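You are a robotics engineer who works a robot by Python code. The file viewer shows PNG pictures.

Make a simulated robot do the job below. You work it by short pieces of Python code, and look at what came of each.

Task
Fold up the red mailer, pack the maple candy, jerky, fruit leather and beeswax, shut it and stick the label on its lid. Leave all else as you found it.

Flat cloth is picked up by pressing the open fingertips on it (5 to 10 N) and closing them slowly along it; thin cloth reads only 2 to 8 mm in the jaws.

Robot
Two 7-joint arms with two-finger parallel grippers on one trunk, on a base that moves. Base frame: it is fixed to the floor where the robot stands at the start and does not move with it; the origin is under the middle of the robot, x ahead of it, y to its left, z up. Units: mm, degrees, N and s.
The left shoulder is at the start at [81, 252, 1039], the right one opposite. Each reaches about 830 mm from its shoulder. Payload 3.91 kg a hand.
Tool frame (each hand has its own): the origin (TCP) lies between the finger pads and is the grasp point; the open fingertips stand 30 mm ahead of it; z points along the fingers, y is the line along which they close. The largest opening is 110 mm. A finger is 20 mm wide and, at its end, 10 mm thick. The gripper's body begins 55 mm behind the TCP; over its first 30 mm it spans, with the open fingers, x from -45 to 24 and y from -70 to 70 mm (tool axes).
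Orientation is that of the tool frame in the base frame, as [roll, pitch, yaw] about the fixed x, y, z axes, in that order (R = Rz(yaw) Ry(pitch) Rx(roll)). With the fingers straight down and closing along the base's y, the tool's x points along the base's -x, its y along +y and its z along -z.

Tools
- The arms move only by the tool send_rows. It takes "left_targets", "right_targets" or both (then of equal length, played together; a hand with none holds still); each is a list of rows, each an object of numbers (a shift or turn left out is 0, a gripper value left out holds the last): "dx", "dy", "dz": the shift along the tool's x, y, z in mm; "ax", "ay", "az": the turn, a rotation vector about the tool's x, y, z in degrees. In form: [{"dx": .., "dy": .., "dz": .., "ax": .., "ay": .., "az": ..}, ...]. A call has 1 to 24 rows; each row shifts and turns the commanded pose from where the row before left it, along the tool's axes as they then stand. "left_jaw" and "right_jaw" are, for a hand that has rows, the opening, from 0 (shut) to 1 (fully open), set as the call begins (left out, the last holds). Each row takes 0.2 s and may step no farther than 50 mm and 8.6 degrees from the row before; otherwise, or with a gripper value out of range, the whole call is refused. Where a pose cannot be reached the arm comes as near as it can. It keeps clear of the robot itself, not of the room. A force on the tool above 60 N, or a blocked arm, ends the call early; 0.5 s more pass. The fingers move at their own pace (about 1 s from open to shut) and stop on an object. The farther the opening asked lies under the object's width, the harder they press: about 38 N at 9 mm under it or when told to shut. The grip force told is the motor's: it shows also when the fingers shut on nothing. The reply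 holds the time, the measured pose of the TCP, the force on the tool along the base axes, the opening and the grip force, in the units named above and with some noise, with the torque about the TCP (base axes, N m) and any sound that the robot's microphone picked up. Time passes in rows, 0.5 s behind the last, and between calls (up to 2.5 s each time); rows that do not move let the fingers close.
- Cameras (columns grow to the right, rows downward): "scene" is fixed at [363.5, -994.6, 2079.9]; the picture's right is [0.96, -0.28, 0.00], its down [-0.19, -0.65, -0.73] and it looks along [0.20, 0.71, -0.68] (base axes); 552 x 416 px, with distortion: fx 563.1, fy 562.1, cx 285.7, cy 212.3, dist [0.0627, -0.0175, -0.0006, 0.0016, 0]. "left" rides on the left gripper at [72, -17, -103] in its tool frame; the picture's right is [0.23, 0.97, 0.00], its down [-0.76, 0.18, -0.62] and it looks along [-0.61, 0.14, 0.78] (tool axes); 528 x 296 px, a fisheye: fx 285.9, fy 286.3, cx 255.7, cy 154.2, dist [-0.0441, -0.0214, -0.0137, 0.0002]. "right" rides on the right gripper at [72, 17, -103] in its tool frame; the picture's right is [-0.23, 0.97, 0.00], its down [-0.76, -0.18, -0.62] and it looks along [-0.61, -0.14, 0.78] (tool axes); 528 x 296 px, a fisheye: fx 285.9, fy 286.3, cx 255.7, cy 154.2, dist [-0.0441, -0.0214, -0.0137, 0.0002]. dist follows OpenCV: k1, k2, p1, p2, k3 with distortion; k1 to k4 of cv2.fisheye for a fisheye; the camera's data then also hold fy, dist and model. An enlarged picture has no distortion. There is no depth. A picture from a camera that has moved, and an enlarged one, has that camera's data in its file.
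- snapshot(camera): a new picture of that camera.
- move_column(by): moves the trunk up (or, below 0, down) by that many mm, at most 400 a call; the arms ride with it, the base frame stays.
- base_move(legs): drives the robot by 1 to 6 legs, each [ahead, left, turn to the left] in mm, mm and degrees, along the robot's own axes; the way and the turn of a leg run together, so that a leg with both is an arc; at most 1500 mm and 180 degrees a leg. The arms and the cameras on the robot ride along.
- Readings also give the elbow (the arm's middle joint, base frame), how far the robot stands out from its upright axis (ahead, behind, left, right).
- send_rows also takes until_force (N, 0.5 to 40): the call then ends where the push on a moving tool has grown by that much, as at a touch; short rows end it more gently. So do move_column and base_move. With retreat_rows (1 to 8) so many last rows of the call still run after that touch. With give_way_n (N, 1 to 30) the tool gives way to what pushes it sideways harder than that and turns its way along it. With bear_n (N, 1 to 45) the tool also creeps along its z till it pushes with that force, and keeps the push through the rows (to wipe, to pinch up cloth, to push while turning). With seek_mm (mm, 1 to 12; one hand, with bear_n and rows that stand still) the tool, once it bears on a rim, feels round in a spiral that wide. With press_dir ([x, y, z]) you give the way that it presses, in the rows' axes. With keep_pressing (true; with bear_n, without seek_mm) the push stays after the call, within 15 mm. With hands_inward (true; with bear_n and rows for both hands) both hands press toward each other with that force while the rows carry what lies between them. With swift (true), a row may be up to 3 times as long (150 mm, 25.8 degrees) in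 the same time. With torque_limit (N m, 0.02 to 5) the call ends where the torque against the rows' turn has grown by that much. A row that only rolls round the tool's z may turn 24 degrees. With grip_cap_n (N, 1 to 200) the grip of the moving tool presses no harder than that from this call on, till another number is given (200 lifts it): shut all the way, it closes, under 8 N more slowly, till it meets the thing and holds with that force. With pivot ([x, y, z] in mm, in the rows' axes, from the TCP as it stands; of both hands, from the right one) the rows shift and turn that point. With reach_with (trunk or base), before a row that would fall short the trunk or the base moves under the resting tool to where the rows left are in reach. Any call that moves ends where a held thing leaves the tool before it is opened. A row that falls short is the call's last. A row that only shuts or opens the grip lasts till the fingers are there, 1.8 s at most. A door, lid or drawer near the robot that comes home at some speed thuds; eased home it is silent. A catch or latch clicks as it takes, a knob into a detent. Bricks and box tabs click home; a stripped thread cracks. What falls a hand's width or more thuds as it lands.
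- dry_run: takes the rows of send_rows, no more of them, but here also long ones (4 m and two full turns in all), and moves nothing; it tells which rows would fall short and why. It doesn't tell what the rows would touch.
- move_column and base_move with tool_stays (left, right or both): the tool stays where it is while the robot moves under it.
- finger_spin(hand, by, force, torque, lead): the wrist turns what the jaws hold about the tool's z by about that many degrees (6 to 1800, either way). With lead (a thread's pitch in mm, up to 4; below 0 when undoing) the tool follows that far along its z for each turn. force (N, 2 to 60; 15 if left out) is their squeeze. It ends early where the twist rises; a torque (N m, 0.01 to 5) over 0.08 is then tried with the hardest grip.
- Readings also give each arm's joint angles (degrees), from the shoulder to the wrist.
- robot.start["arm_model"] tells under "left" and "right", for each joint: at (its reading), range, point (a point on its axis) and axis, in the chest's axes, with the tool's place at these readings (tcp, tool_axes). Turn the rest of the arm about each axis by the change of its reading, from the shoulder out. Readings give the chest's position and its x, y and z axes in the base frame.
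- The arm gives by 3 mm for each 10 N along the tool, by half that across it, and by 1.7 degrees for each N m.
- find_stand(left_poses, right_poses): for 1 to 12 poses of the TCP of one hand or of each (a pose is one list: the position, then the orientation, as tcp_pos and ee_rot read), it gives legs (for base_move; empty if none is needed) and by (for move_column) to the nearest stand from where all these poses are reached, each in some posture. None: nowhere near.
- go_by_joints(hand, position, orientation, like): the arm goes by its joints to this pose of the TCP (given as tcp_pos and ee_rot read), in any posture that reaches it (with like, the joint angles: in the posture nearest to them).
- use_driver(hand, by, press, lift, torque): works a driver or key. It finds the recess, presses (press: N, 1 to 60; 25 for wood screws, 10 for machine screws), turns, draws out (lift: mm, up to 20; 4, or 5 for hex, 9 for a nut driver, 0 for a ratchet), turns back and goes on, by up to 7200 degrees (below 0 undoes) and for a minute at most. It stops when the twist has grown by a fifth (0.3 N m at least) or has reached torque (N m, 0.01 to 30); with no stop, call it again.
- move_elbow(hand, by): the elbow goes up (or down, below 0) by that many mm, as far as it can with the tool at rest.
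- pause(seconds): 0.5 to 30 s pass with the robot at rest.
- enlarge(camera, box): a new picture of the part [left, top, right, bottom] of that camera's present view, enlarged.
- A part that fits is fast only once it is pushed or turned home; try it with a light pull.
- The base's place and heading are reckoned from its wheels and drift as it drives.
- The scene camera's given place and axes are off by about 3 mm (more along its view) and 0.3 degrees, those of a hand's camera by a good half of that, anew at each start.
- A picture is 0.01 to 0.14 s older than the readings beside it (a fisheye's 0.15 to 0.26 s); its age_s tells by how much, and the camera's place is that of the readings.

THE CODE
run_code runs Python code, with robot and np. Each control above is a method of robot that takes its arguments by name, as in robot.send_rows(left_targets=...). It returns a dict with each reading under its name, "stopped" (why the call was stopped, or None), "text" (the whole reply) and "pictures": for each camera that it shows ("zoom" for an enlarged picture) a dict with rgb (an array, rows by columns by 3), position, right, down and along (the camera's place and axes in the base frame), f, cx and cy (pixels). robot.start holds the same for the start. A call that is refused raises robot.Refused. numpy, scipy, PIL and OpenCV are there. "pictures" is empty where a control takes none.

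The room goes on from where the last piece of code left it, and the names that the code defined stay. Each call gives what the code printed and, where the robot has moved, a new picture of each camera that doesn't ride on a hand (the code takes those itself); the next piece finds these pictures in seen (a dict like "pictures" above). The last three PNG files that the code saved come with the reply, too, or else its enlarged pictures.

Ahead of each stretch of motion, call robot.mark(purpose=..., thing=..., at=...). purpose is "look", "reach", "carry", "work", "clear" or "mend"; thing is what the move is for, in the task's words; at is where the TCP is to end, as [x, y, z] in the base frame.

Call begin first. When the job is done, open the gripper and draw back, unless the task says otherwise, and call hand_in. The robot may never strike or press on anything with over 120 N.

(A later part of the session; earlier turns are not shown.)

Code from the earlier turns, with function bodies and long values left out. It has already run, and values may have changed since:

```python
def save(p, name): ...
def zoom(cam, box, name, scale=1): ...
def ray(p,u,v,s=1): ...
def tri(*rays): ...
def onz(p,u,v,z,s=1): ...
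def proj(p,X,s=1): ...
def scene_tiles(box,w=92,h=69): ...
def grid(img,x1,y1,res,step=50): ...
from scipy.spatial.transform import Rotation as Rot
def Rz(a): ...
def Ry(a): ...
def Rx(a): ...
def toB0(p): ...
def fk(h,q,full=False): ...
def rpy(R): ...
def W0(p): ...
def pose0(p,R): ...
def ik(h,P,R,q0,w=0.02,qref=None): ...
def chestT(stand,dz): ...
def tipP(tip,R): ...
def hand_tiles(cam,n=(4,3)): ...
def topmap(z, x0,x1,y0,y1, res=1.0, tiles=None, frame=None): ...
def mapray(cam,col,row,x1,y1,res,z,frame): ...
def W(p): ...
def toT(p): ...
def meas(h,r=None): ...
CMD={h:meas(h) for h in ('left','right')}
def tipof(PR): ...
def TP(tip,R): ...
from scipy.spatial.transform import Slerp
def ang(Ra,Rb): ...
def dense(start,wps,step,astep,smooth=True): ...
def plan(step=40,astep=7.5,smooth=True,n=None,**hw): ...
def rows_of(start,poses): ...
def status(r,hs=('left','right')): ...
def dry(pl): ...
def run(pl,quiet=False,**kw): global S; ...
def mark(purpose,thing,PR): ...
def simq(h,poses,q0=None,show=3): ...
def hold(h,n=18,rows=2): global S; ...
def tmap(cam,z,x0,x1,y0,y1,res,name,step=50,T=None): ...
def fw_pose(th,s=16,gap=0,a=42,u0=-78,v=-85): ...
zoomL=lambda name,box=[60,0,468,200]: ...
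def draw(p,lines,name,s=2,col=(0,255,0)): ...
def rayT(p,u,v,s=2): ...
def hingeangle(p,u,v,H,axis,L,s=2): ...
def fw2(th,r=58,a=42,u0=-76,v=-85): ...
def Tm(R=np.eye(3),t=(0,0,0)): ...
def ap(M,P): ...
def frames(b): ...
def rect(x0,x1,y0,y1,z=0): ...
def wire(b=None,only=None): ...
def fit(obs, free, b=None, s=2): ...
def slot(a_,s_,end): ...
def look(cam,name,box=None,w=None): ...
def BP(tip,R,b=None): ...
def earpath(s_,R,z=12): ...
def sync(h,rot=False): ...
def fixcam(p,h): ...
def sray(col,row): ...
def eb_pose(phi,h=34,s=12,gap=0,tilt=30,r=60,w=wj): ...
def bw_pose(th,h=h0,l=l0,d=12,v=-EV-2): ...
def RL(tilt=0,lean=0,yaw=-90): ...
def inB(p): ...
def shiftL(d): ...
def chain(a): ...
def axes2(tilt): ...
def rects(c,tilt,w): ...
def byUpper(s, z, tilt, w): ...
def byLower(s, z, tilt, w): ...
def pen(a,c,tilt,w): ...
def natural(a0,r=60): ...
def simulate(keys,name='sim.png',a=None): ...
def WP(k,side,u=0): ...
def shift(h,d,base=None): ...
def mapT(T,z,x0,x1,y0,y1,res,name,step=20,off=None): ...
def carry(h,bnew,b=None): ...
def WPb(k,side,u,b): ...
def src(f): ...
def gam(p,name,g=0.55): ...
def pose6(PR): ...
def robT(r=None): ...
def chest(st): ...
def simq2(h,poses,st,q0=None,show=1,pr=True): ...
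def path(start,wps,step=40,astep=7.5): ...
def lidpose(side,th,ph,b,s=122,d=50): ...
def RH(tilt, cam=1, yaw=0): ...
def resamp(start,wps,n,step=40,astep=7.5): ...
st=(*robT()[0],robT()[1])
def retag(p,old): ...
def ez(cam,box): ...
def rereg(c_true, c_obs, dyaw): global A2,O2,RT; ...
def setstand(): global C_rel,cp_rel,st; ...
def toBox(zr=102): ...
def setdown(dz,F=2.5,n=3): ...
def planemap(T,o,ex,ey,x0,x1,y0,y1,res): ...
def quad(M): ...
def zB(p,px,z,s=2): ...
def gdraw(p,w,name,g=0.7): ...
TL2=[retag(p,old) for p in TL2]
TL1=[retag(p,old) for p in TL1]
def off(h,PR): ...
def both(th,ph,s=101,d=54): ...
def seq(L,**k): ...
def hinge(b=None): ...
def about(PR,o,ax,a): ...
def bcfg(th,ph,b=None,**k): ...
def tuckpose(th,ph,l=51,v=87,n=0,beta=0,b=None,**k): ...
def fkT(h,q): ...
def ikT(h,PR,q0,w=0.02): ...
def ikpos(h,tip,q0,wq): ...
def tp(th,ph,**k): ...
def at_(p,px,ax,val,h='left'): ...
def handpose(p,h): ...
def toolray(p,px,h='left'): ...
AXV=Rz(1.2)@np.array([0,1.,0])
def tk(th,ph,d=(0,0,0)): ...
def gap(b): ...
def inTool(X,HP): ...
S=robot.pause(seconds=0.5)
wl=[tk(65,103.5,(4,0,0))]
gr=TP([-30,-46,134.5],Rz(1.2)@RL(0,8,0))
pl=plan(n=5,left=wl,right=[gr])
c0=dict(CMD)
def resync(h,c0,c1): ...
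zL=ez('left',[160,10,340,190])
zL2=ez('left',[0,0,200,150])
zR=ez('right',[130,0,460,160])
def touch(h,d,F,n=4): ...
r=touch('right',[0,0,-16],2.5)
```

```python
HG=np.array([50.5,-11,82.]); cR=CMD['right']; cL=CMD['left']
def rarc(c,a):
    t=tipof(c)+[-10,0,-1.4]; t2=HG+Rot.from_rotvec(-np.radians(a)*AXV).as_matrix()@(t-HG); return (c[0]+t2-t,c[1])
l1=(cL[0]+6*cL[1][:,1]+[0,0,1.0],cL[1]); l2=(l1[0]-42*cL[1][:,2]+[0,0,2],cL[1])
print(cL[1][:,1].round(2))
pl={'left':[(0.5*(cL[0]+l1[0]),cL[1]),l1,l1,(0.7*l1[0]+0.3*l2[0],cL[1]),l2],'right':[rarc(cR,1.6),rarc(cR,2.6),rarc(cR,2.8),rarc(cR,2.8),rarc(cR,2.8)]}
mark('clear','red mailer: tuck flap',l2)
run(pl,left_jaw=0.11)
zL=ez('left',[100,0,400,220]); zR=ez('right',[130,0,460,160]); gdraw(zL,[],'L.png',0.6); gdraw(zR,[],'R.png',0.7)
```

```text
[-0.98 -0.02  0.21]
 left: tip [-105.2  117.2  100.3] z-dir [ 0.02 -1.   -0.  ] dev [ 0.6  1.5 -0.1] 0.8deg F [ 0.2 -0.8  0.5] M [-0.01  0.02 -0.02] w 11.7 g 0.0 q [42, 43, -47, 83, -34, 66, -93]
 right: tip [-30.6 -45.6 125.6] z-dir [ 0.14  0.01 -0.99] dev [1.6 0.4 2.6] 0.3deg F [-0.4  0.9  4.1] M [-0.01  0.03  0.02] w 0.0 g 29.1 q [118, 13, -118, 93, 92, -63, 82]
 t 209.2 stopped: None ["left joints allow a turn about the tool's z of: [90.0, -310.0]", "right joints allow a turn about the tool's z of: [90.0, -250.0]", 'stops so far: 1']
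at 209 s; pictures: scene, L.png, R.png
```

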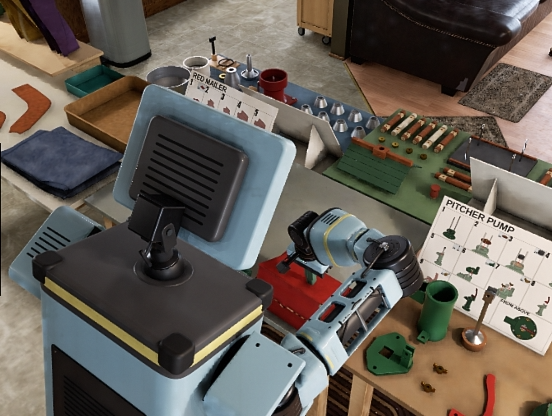

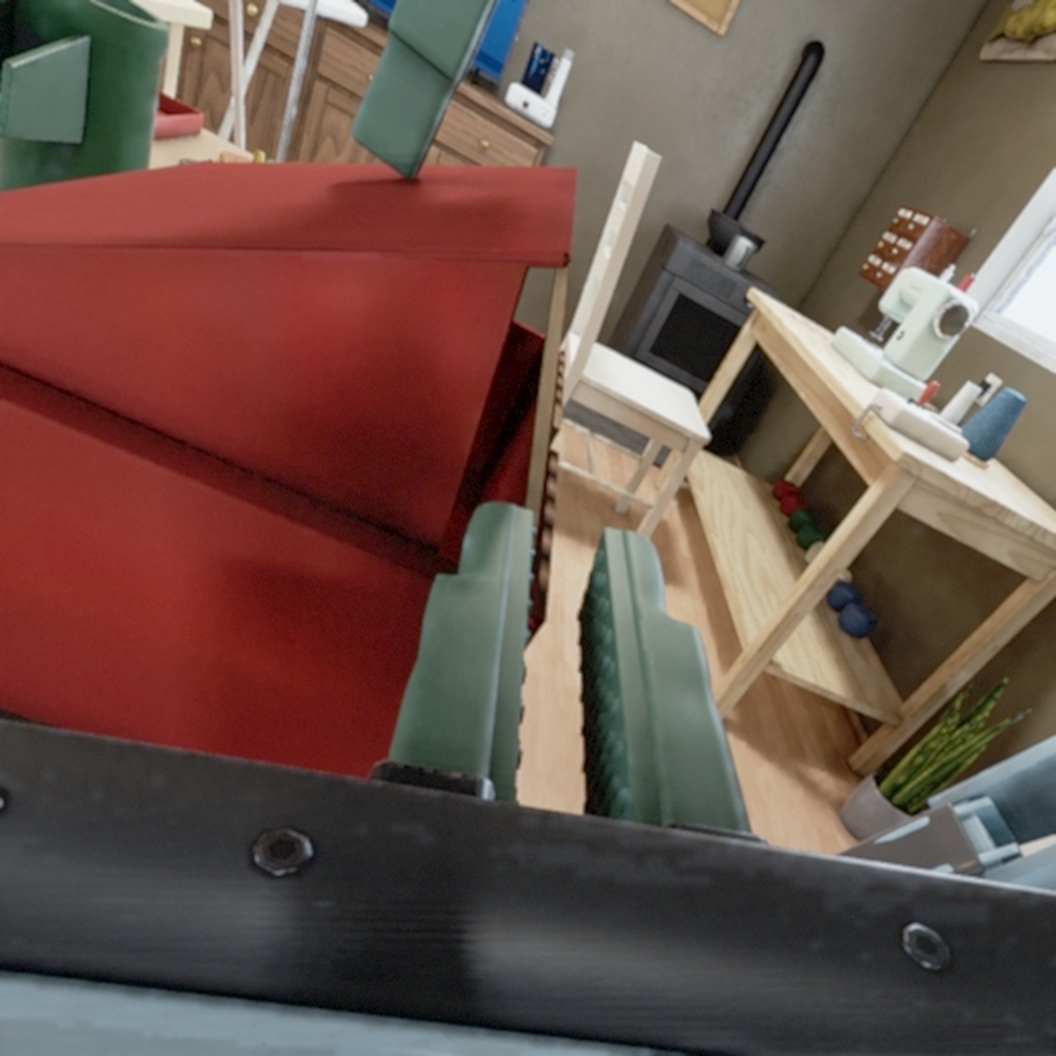

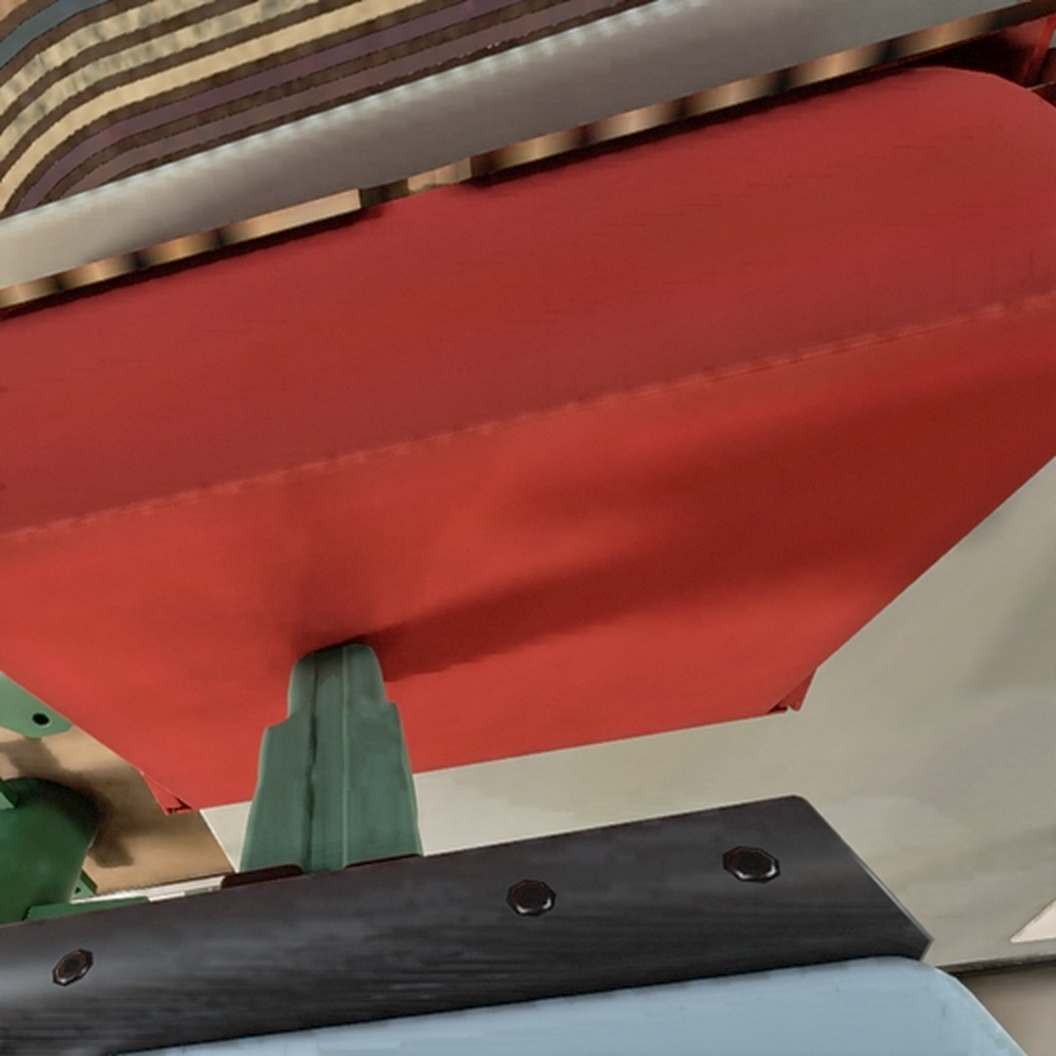

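```python
setstand()
mapT(TL1,82,-50,150,380,530,0.2,'m.png',step=20)
mapT(TL2,82,-50,150,380,530,0.2,'a.png',step=20)
def RLab(yaw,tilt=0,lyaw=0): return Rz(lyaw)@Ry(tilt)@Rz(yaw)@RH(0,1)
qn=np.array(S['left_joint angles'])
for yaw in (-28,):
    pre=TP([-52,478,82],RLab(yaw)); pin=TP([4,450,82],RLab(yaw)); plc=TP([-70,-32,98],RLab(yaw,8))
    pp=path(CMD['left'],[TP([-100,220,105],Slerp([0,1],Rot.from_matrix([CMD['left'][1],pre[1]]))(0.3).as_matrix()),TP([-80,420,88],Slerp([0,1],Rot.from_matrix([CMD['left'][1],pre[1]]))(0.85).as_matrix()),pre])
    q=simq2('left',pp,st,qn,show=3); q=simq2('left',[pin],st,q)
    pp=path(pin,[TP([-50,440,105],RLab(yaw)),TP([-75,250,125],RLab(yaw,3)),plc]); simq2('left',pp,st,q,show=2)
```

```text
0 left [-105.  142.  102.] [ 38.  45. -45.  82. -29.  66. -92.] e0.0 m49 elbow [-403.  444.  196.] reach 521.0
3 left [-100.  223.  105.] [ 29.  51. -38.  81. -15.  65. -86.] e0.0 m50 elbow [-444.  467.  206.] reach 527.0
6 left [-92. 305. 101.] [ 22.  56. -33.  79.  -1.  63. -77.] e0.0 m52 elbow [-476.  485.  222.] reach 534.0
9 left [-83. 390.  91.] [ 16.  61. -30.  76.  12.  57. -66.] e0.0 m58 elbow [-496.  501.  243.] reach 541.0
12 left [-52. 478.  82.] [ 19.  64. -32.  70.  18.  49. -48.] e0.0 m66 elbow [-487.  511.  262.] reach 559.0
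Traceback (most recent call last):
  File "code136", line 9, in <module>
    q=simq2('left',pp,st,qn,show=3); q=simq2('left',[pin],st,q)
                                       ~~~~~^^^^^^^^^^^^^^^^^^^
  File "code80", line 9, in simq2
    q,e,mg=ik(h,Cc.T@(p-c),Cc.T@R,q,0.02); worst=(max(worst[0],e),min(worst[1],mg))
           ~~^^^^^^^^^^^^^^^^^^^^^^^^^^^^
  File "code10", line 10, in ik
    s_=least_squares(f,np.clip(q0,lo+.1,hi-.1),bounds=(lo,hi),max_nfev=60)
                       ~~~~~~~^^^^^^^^^^^^^^^^
ValueError: setting an array element with a sequence. The requested array has an inhomogeneous shape after 1 dimensions. The detected shape was (2,) + inhomogeneous part.
at 209 s; pictures: m.png, a.png
```

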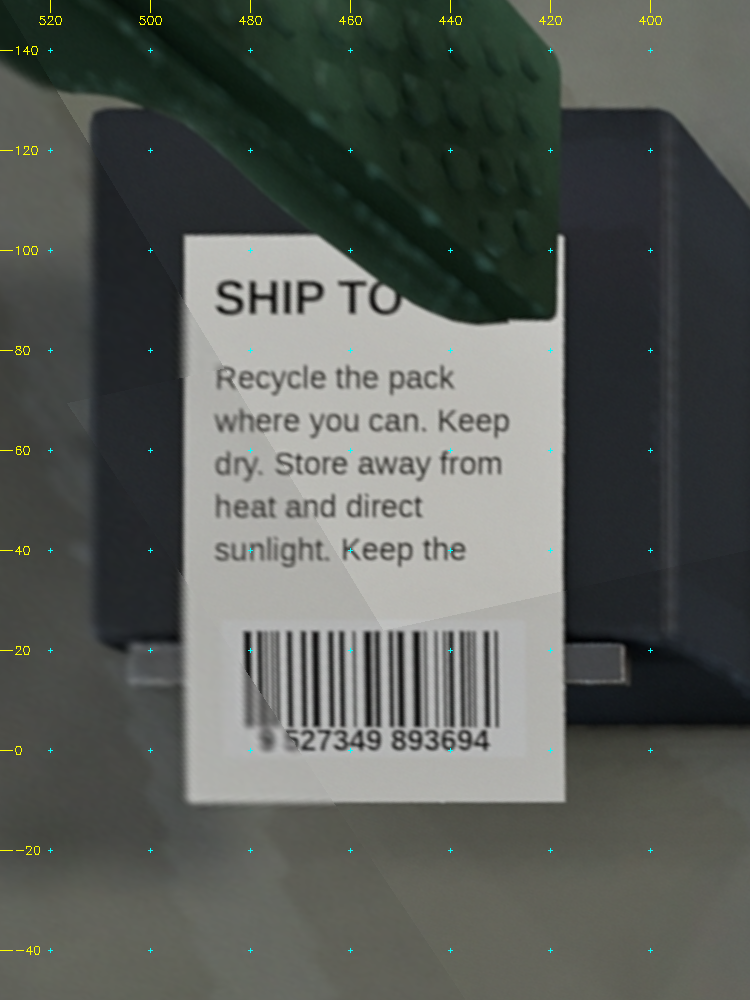

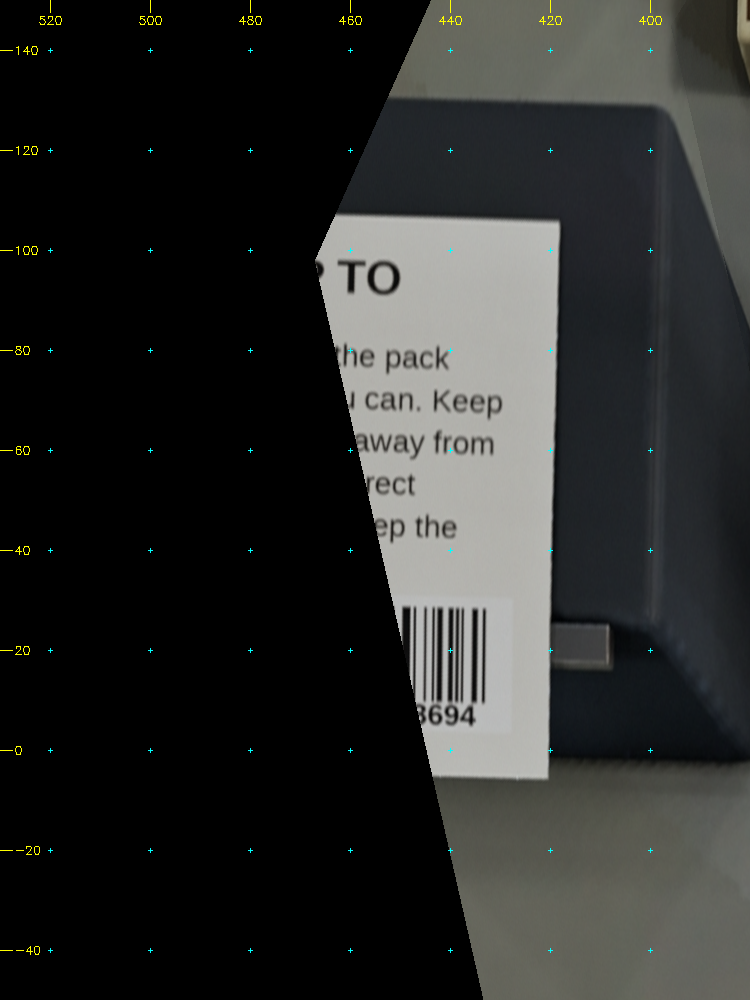

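```python
for yaw in (-25,-35):
    print('yaw',yaw)
    pre=TP([-52,482,82],RLab(yaw)); pin=TP([6,456,82],RLab(yaw)); plc=TP([-72,-32,98],RLab(yaw,8))
    sl=Slerp([0,1],Rot.from_matrix([CMD['left'][1],pre[1]]))
    pp=path(CMD['left'],[TP([-100,220,105],sl(0.3).as_matrix()),TP([-80,420,88],sl(0.85).as_matrix()),pre])
    q,_=simq2('left',pp,st,qn,pr=False); q,_=simq2('left',[pin],st,q)
    pp=path(pin,[TP([-50,445,100],RLab(yaw)),TP([-75,250,125],RLab(yaw,3)),plc]); simq2('left',pp,st,q,show=2)
```

```text
yaw -25
0 left [  6. 456.  82.] [ 29.  58. -36.  68.  14.  41. -47.] e0.0 m66 elbow [-453.  494.  240.] reach 565.0
0 left [-31. 452.  93.] [ 18.  63. -29.  77.  20.  39. -52.] e0.0 m67 elbow [-490.  509.  257.] reach 537.0
2 left [-65. 393. 113.] [  1.  65. -16.  97.  29.  29. -63.] e0.0 m47 elbow [-533.  513.  268.] reach 470.0
4 left [-73. 317. 122.] [ -2.  57. -12. 110.  29.  15. -71.] e0.0 m34 elbow [-552.  489.  233.] reach 417.0
6 left [-75. 239. 125.] [ -0.  45. -13. 118.  24.   1. -77.] e0.0 m26 elbow [-558.  444.  181.] reach 382.0
8 left [-75. 161. 123.] [  2.  31. -18. 122.  17. -10. -81.] e0.0 m22 elbow [-556.  380.  133.] reach 364.0
10 left [-74.  83. 117.] [  4.  18. -23. 121.   9. -18. -86.] e0.0 m23 elbow [-552.  304.  101.] reach 366.0
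12 left [-73.   6. 106.] [  4.   5. -28. 116.  -1. -20. -87.] e0.0 m28 elbow [-548.  229.   89.] reach 388.0
13 left [-72. -32.  98.] [  5.   0. -32. 112. -10. -20. -82.] e0.0 m23 elbow [-542.  201.   88.] reach 406.0
yaw -35
0 left [  6. 456.  82.] [ 39.  56. -43.  55.   4.  56. -37.] e0.0 m53 elbow [-421.  488.  242.] reach 596.0
0 left [-31. 452.  93.] [ 29.  63. -38.  67.  10.  52. -41.] e0.0 m63 elbow [-461.  508.  260.] reach 568.0
2 left [-65. 393. 113.] [ 14.  70. -31.  89.  21.  41. -52.] e0.0 m55 elbow [-501.  525.  290.] reach 499.0
4 left [-73. 316. 122.] [  8.  67. -26. 103.  25.  27. -61.] e0.0 m41 elbow [-515.  518.  275.] reach 445.0
6 left [-75. 239. 125.] [  8.  58. -25. 113.  24.  13. -66.] e0.0 m31 elbow [-519.  493.  232.] reach 405.0
8 left [-75. 161. 123.] [ 11.  47. -28. 118.  20.  -0. -71.] e0.0 m26 elbow [-514.  449.  179.] reach 382.0
10 left [-74.  83. 117.] [ 13.  33. -32. 119.  14. -11. -75.] e0.0 m25 elbow [-507.  386.  132.] reach 378.0
12 left [-73.   6. 106.] [ 13.  20. -36. 115.   7. -17. -79.] e0.0 m29 elbow [-501.  313.  100.] reach 393.0
13 left [-72. -32.  98.] [ 14.  13. -37. 112.   4. -18. -80.] e0.0 m32 elbow [-499.  275.   91.] reach 408.0
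at 209 s; pictures: none, as the robot has not moved
```

```python
YL=-30
pre=TP([-50,488,82],RLab(YL)); sl=Slerp([0,1],Rot.from_matrix([CMD['left'][1],pre[1]]))
Ls=path(CMD['left'],[TP([-103,220,105],sl(0.3).as_matrix()),TP([-82,420,88],sl(0.85).as_matrix()),pre]); n=len(Ls); cR=CMD['right']
Rs=[rarc(cR,21*(i+1)/n) for i in range(n)]; print(tipof(Rs[-1]))
pl={'left':Ls,'right':Rs}; dry(pl)
mark('work','red mailer: lid',Rs[-1]); run(pl,left_jaw=0.27)
pR=ez('right',[0,0,528,296]); gdraw(pR,[],'R.png',0.7); pS=look('scene','S.png',box=[245,235,365,345]); pL=look('left','L.png')
```

```text
[-40.03410568 -46.21018455  86.93373097]
dry 13 every row is in reach
 left: tip [-44.7 485.2  81.1] z-dir [ 0.86 -0.5  -0.01] dev [ 5.4 -2.7 -0.6] 0.6deg F [ 0.6 -0.2  0.1] M [0.   0.   0.01] w 29.8 g 0.0 q [25, 64, -36, 64, 14, 53, -44]
 right: tip [-38.5 -44.6  88.8] z-dir [ 0.14  0.   -0.99] dev [1.6 1.5 1.9] 0.2deg F [-0.8  0.3  3. ] M [-0.    0.05  0.02] w 0.0 g 29.4 q [114, 12, -119, 93, 88, -61, 84]
 t 212.4 stopped: None ["left joints allow a turn about the tool's z of: [160.0, -230.0]", "right joints allow a turn about the tool's z of: [90.0, -250.0]", 'stops so far: 1']
at 212 s; pictures: scene, R.png, S.png, L.png
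```

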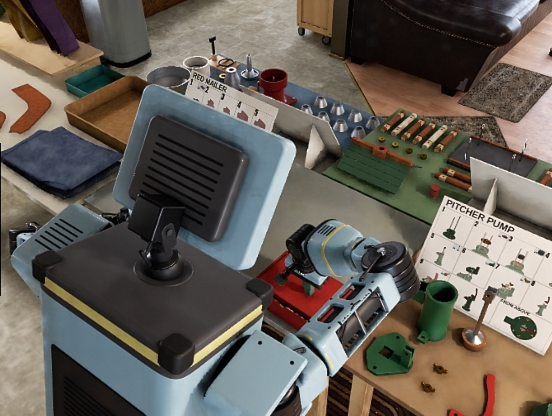

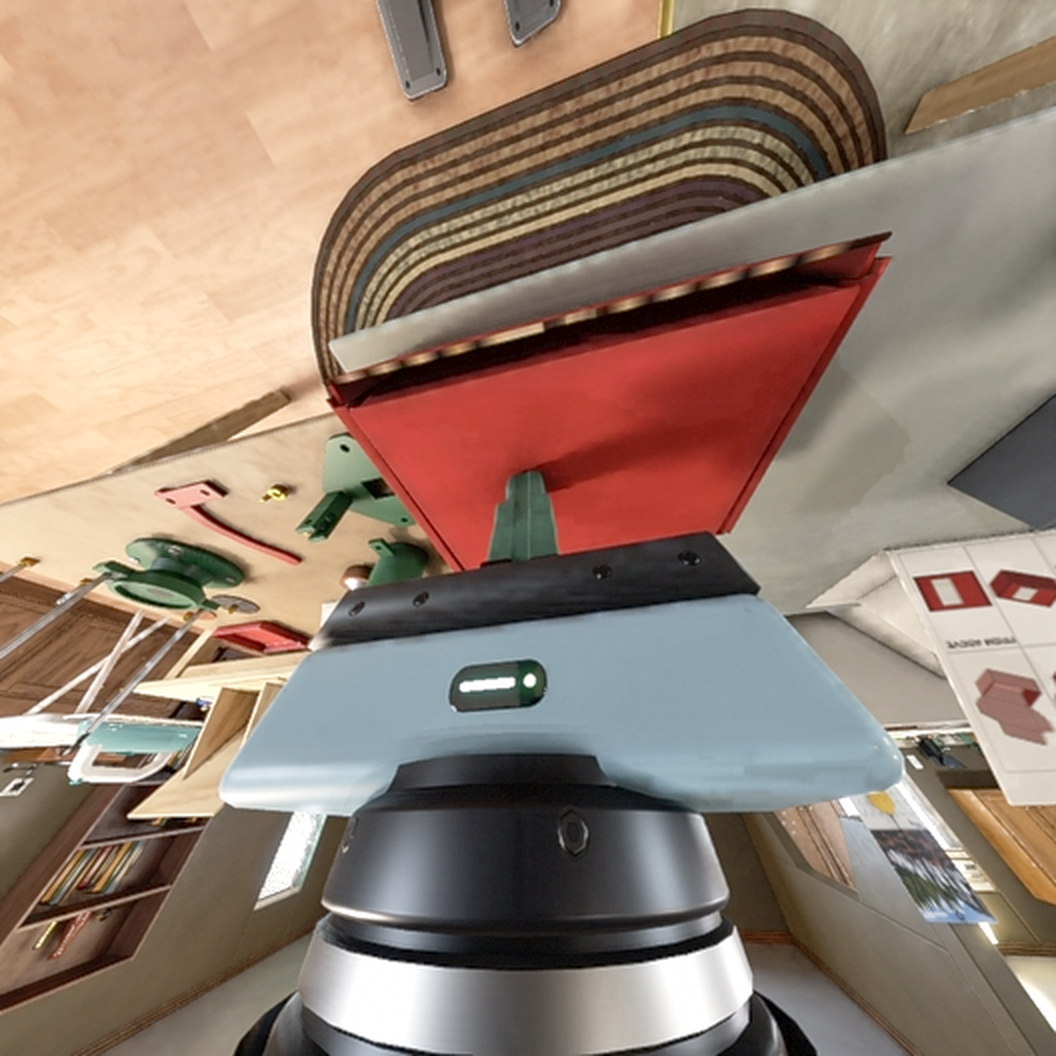

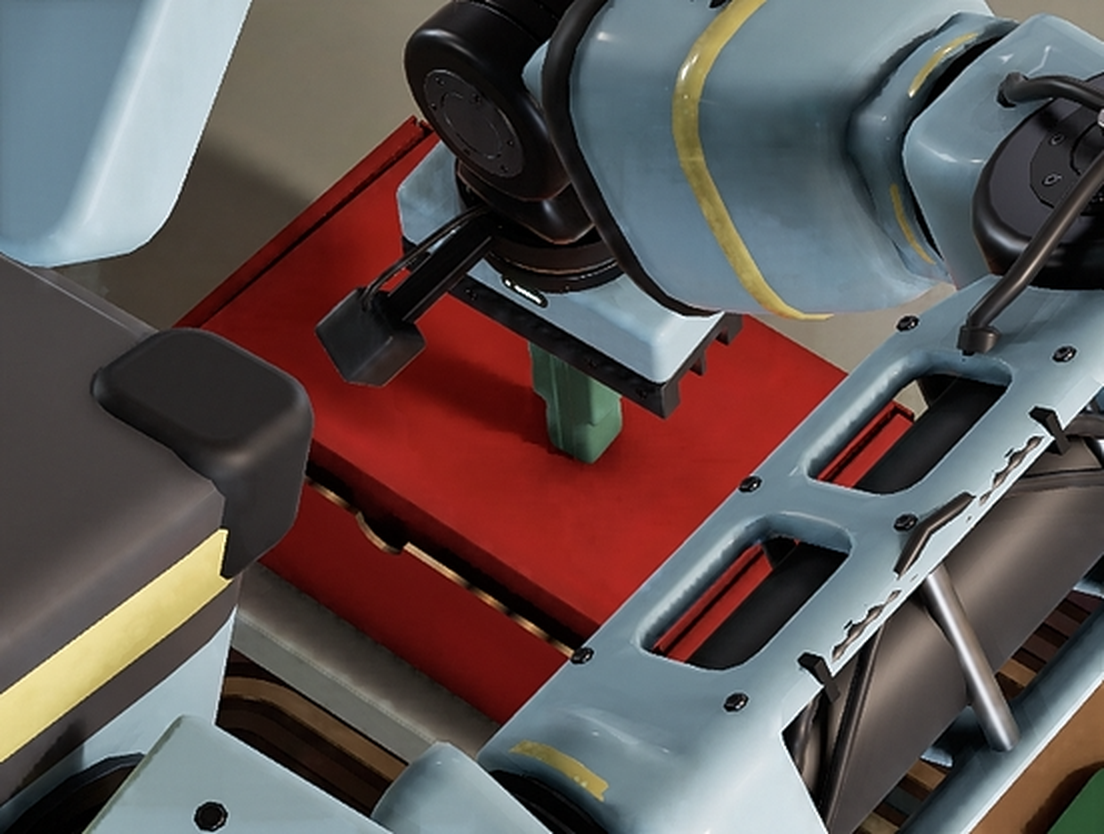

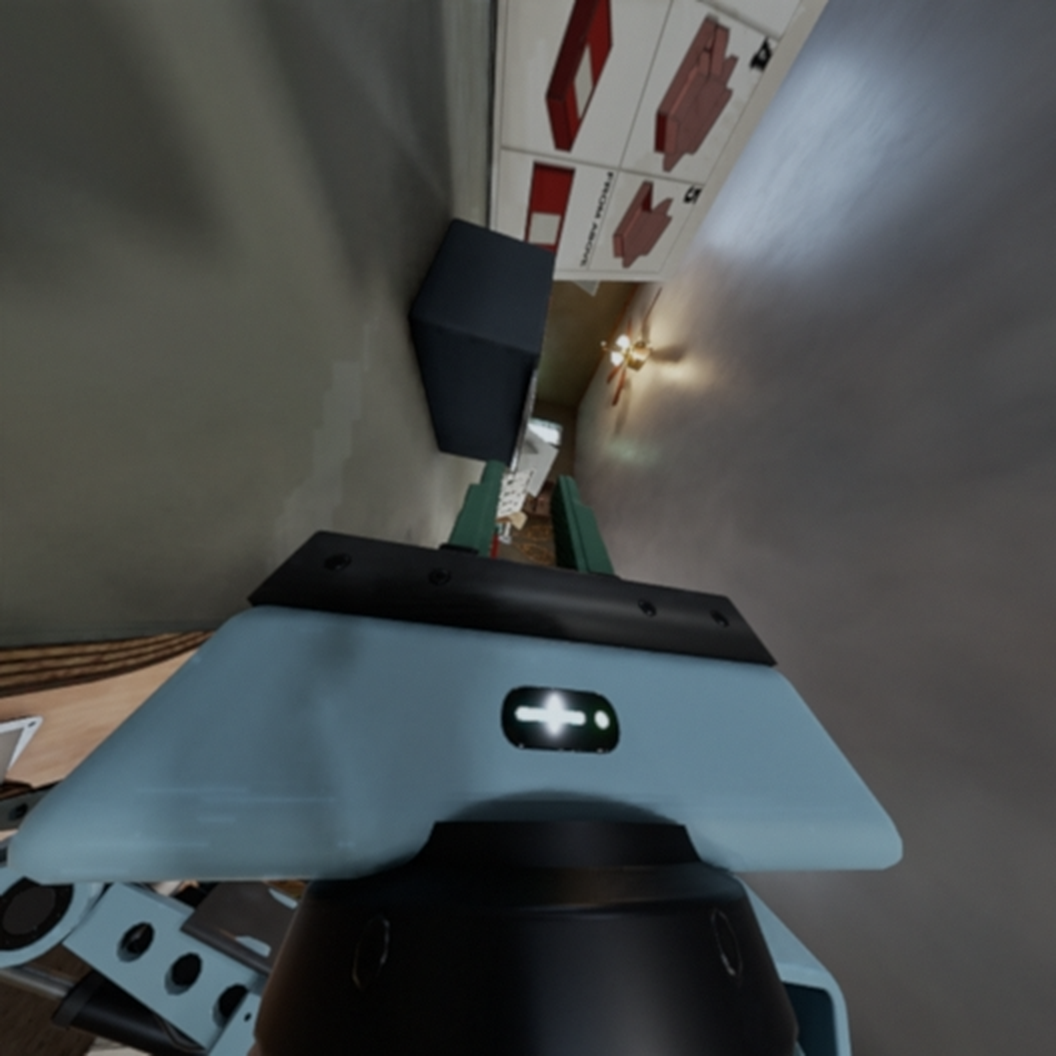

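```python
mark('work','red mailer: lid',TP([-40,-46,82],CMD['right'][1]))
r=touch('right',[0,0,-14],9)
pR=ez('right',[0,0,528,296]); gdraw(pR,[],'R.png',0.7)
zL=ez('left',[180,0,340,150]); gdraw(zL,[],'L.png',0.55); print(tipof(handpose(zL,'left')).round(1),tipof(handpose(pR,'right')).round(1))
```

```text
left: tip [-44.7 485.2  81.2] z-dir [ 0.86 -0.5  -0.01] dev [ 5.3 -2.8 -0.5] 0.6deg F [-0.1 -0.3 -0.6] M [ 0.02 -0.03  0.02] w 29.8 g 0.0 q [25, 64, -36, 65, 14, 53, -44]
 right: tip [-39.1 -45.6  81.4] z-dir [ 0.14  0.   -0.99] dev [1.1 0.6 8.5] 0.2deg F [-0.2  1.1  1.4] M [ 0.04 -0.   -0.03] w 0.0 g 29.2 q [113, 12, -120, 93, 87, -60, 84]
 t 213.9 stopped: stopped in row 4 (right hand): the force on the tool changed by as much as was asked; the commanded pose now lies on the row's line, as far along as the tool got ["right joints allow a turn about the tool's z of: [90.0, -250.0]", 'stops so far: 1', "stopped in row 4 (right hand): the force on the tool changed by as much as was asked; the commanded pose now lies on the row's line, as far along as the tool got"]
[-45.5 485.4  80.7] [-39.7 -46.6  80.7]
at 214 s; pictures: scene, R.png, L.png
```

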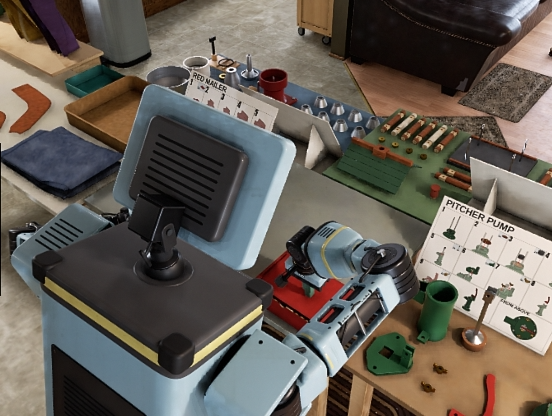

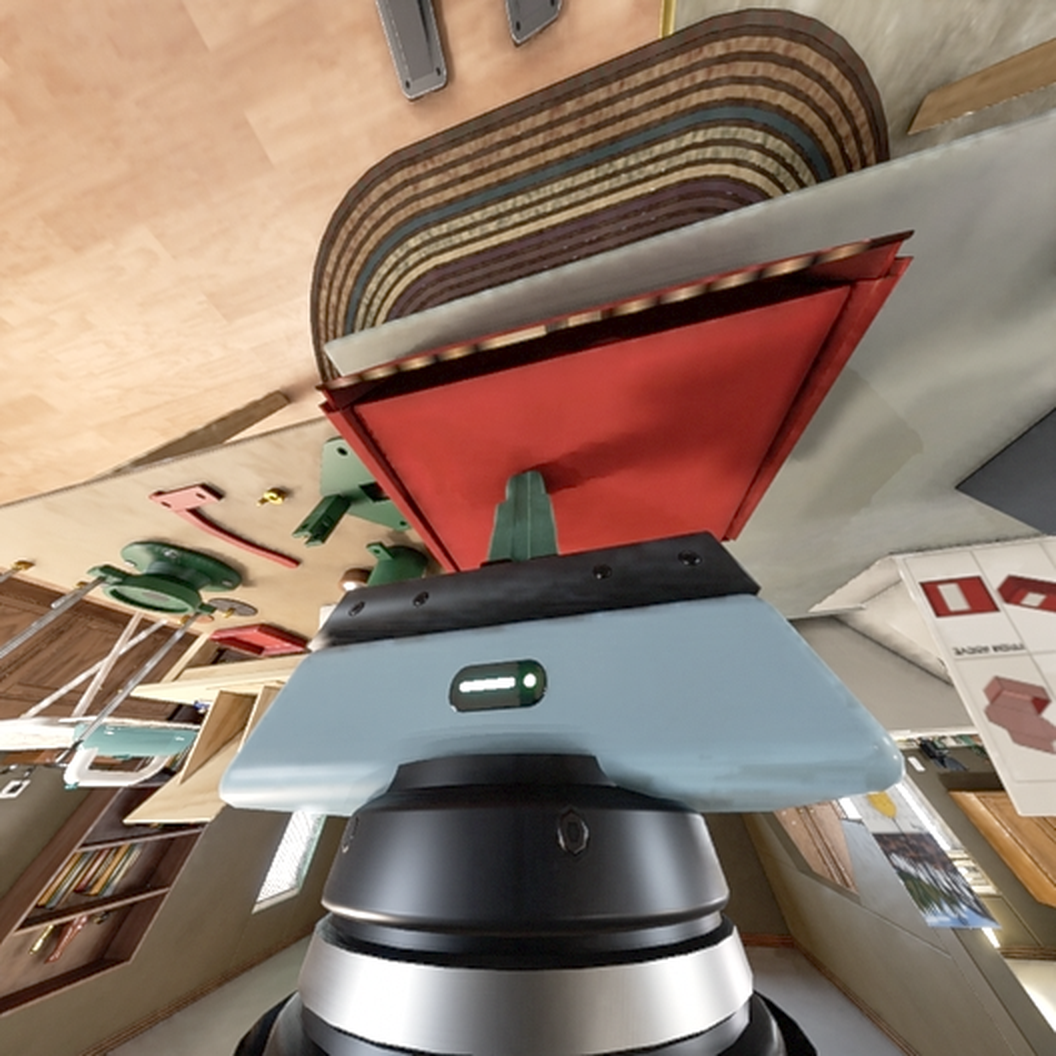

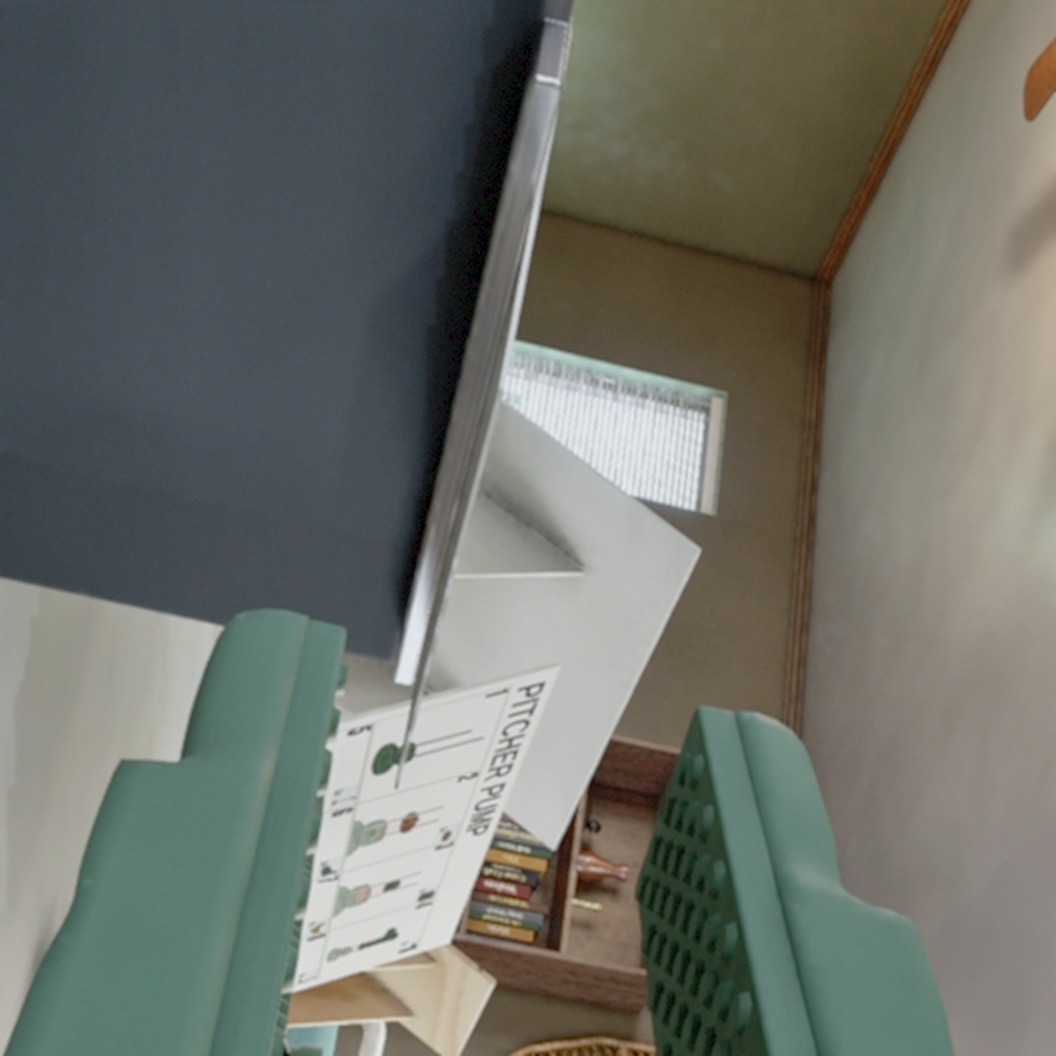

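```python
z3=ez('left',[225,10,295,80]); z4=ez('left',[215,65,285,135]); gdraw(z3,[],'a.png',0.5); gdraw(z4,[],'L.png',0.5)
def onax(p,px,ax,val):
    o,d=rayT(p,*px); return (o+d*(val-o[ax])/d[ax]).round(1)
print(rayT(zL,500,500)[0])
print('label right front corner',[onax(zL,(397,788),1,v).tolist() for v in (410,420,430)])
print('bar right end',[onax(zL,(403,684),1,v).tolist() for v in (400,410)])
print('bar left end',[onax(zL,(548,78),1,v).tolist() for v in (500,510)],[onax(zL,(557,20),1,v).tolist() for v in (500,510)])
for px in ((412,315),(455,220),(438,450)): print('disp bottom',onax(pL,px,2,1.5))
for T_ in (TL1,TL2): print(rayT(T_[0],10,10)[0])
```

```text
[-123.66959849  610.57303462   65.1650939 ]
label right front corner [[-5.3, 410.0, 74.8], [-11.2, 420.0, 74.3], [-17.1, 430.0, 73.8]]
bar right end [[18.9, 400.0, 73.6], [12.1, 410.0, 73.2]]
bar left end [[23.5, 500.0, 73.7], [10.2, 510.0, 73.0]] [[31.8, 500.0, 73.7], [17.8, 510.0, 73.0]]
disp bottom [ 22.7 517.6   1.5]
disp bottom [123.7 520.9   1.5]
disp bottom [ 16.5 412.5   1.5]
[-74.95212004 229.46090603 431.2       ]
[-85.78092692 318.07841228 291.9895451 ]
at 214 s; pictures: a.png, L.png
```

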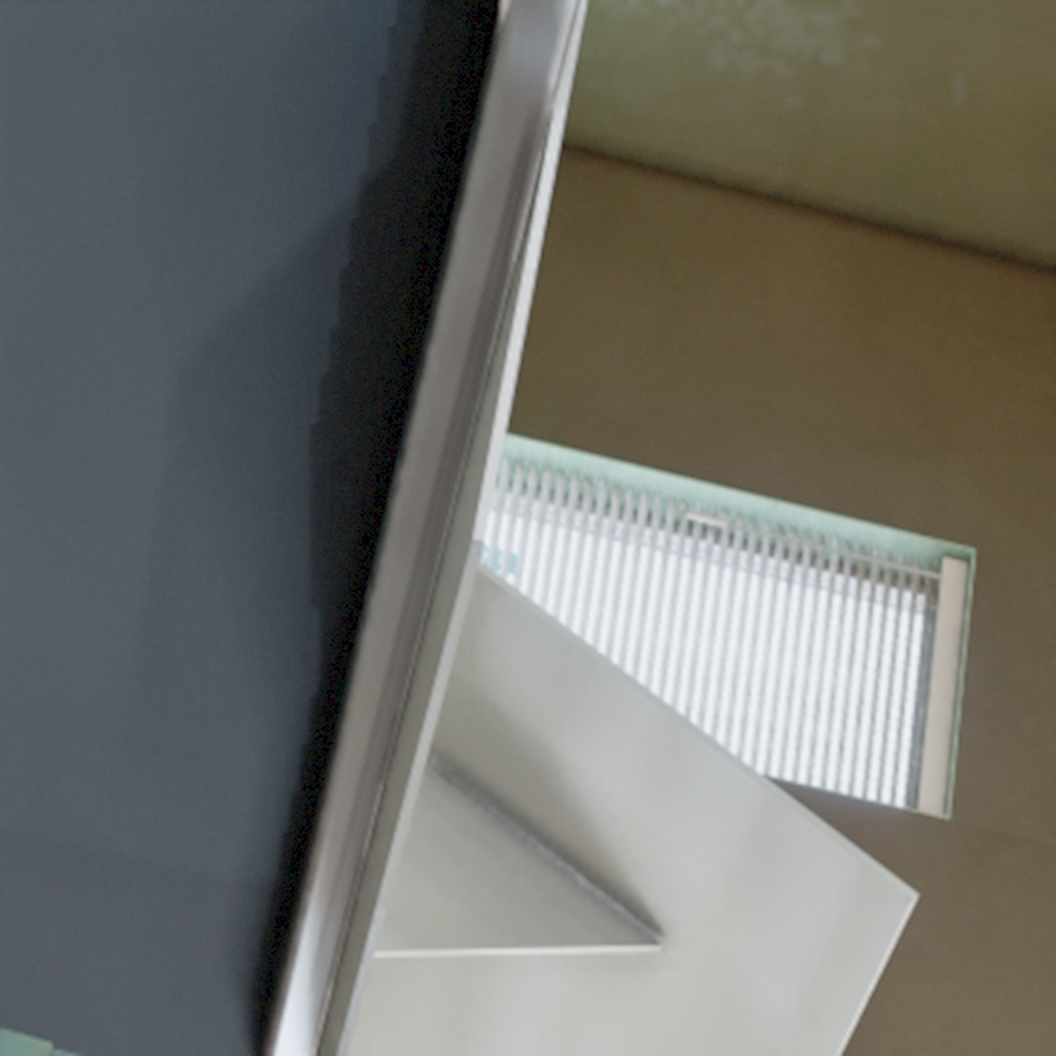

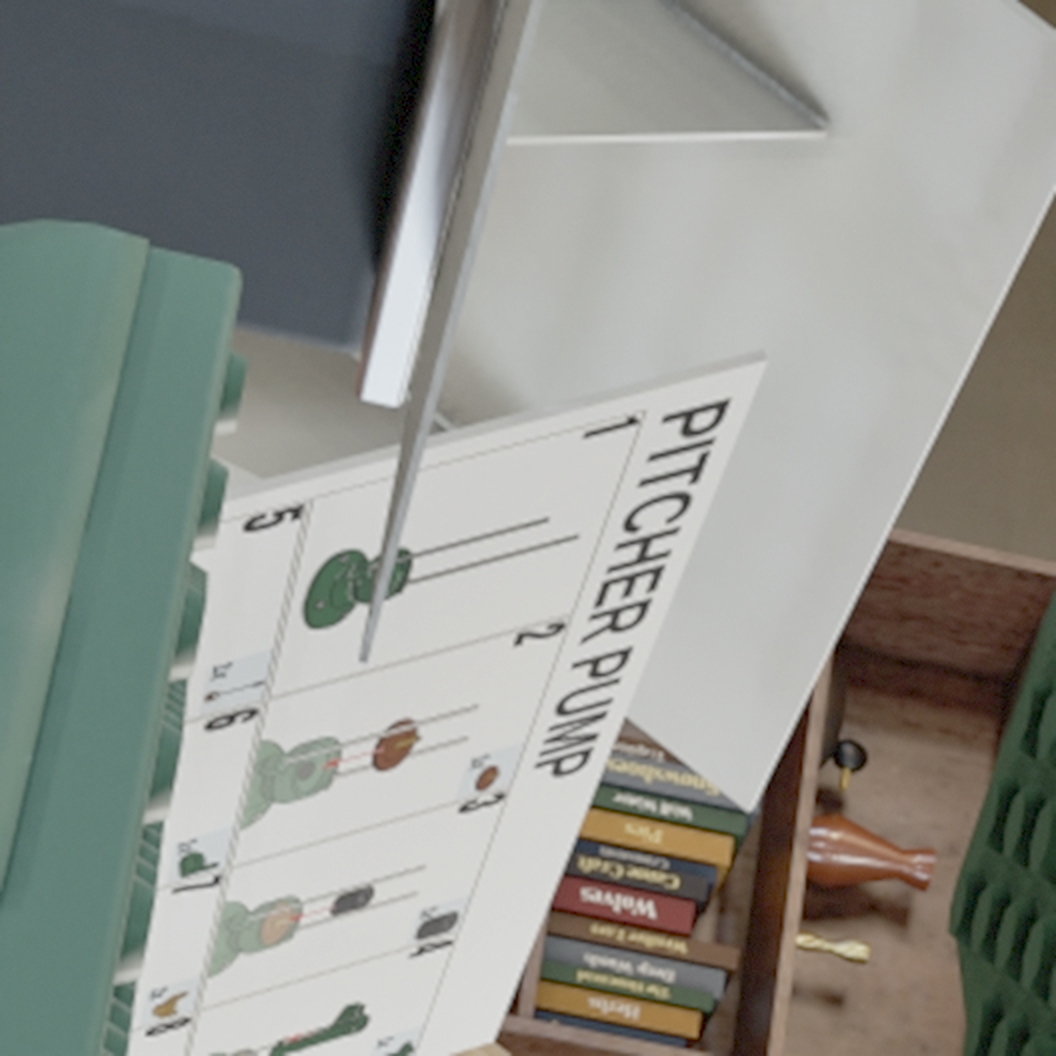

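```python
HP=handpose(zL,'left'); print(HP[1].round(3))
cL=CMD['left']; Rl=RLab(YL)
corr=Rl@HP[1].T   # take out the small tilt that the picture shows
Rc=corr@cL[1]
t0=tipof(cL); d=np.array([1.0,455,74.5])-tipof(HP)
g=TP(t0+d,Rc); gm=TP(t0+d*[0.45,0.45,0.95],Rc)
gr=TP([8,-50,140],CMD['right'][1])
pl=plan(n=5,left=[gm,g],right=[(CMD['right'][0]+[2,0,20],CMD['right'][1]),gr])
mark('reach','label',g); run(pl,quiet=True); S=robot.pause(seconds=0.5); status(S)
zL=ez('left',[180,0,340,150]); gdraw(zL,[],'L.png',0.55); print(tipof(handpose(zL,'left')).round(1))
pR=ez('right',[0,0,528,296]); gdraw(pR,[],'R.png',0.7); pS=look('scene','S.png',box=[245,235,365,345])
```

```text
[[ 0.501  0.005  0.865]
 [ 0.865 -0.008 -0.501]
 [ 0.005  1.    -0.008]]
 left: tip [  2.  456.   74.2] z-dir [ 0.86 -0.5  -0.  ] dev [ 5.6 -1.4 -1.2] 0.7deg F [-0.2  0.1 -0.7] M [-0.02  0.03  0.  ] w 29.8 g 0.0 q [34, 57, -39, 61, 9, 49, -41]
 right: tip [  9.2 -48.  137.6] z-dir [ 0.14  0.   -0.99] dev [ 1.3  1.9 -2.4] 0.2deg F [ 0.3 -0.4 -1.4] M [-0.01 -0.02  0.04] w 0.0 g 29.1 q [117, 12, -115, 85, 95, -66, 73]
 t 216.5 stopped: None ['stops so far: 1']
[  2.3 456.2  72.6]
at 217 s; pictures: scene, L.png, R.png, S.png
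```

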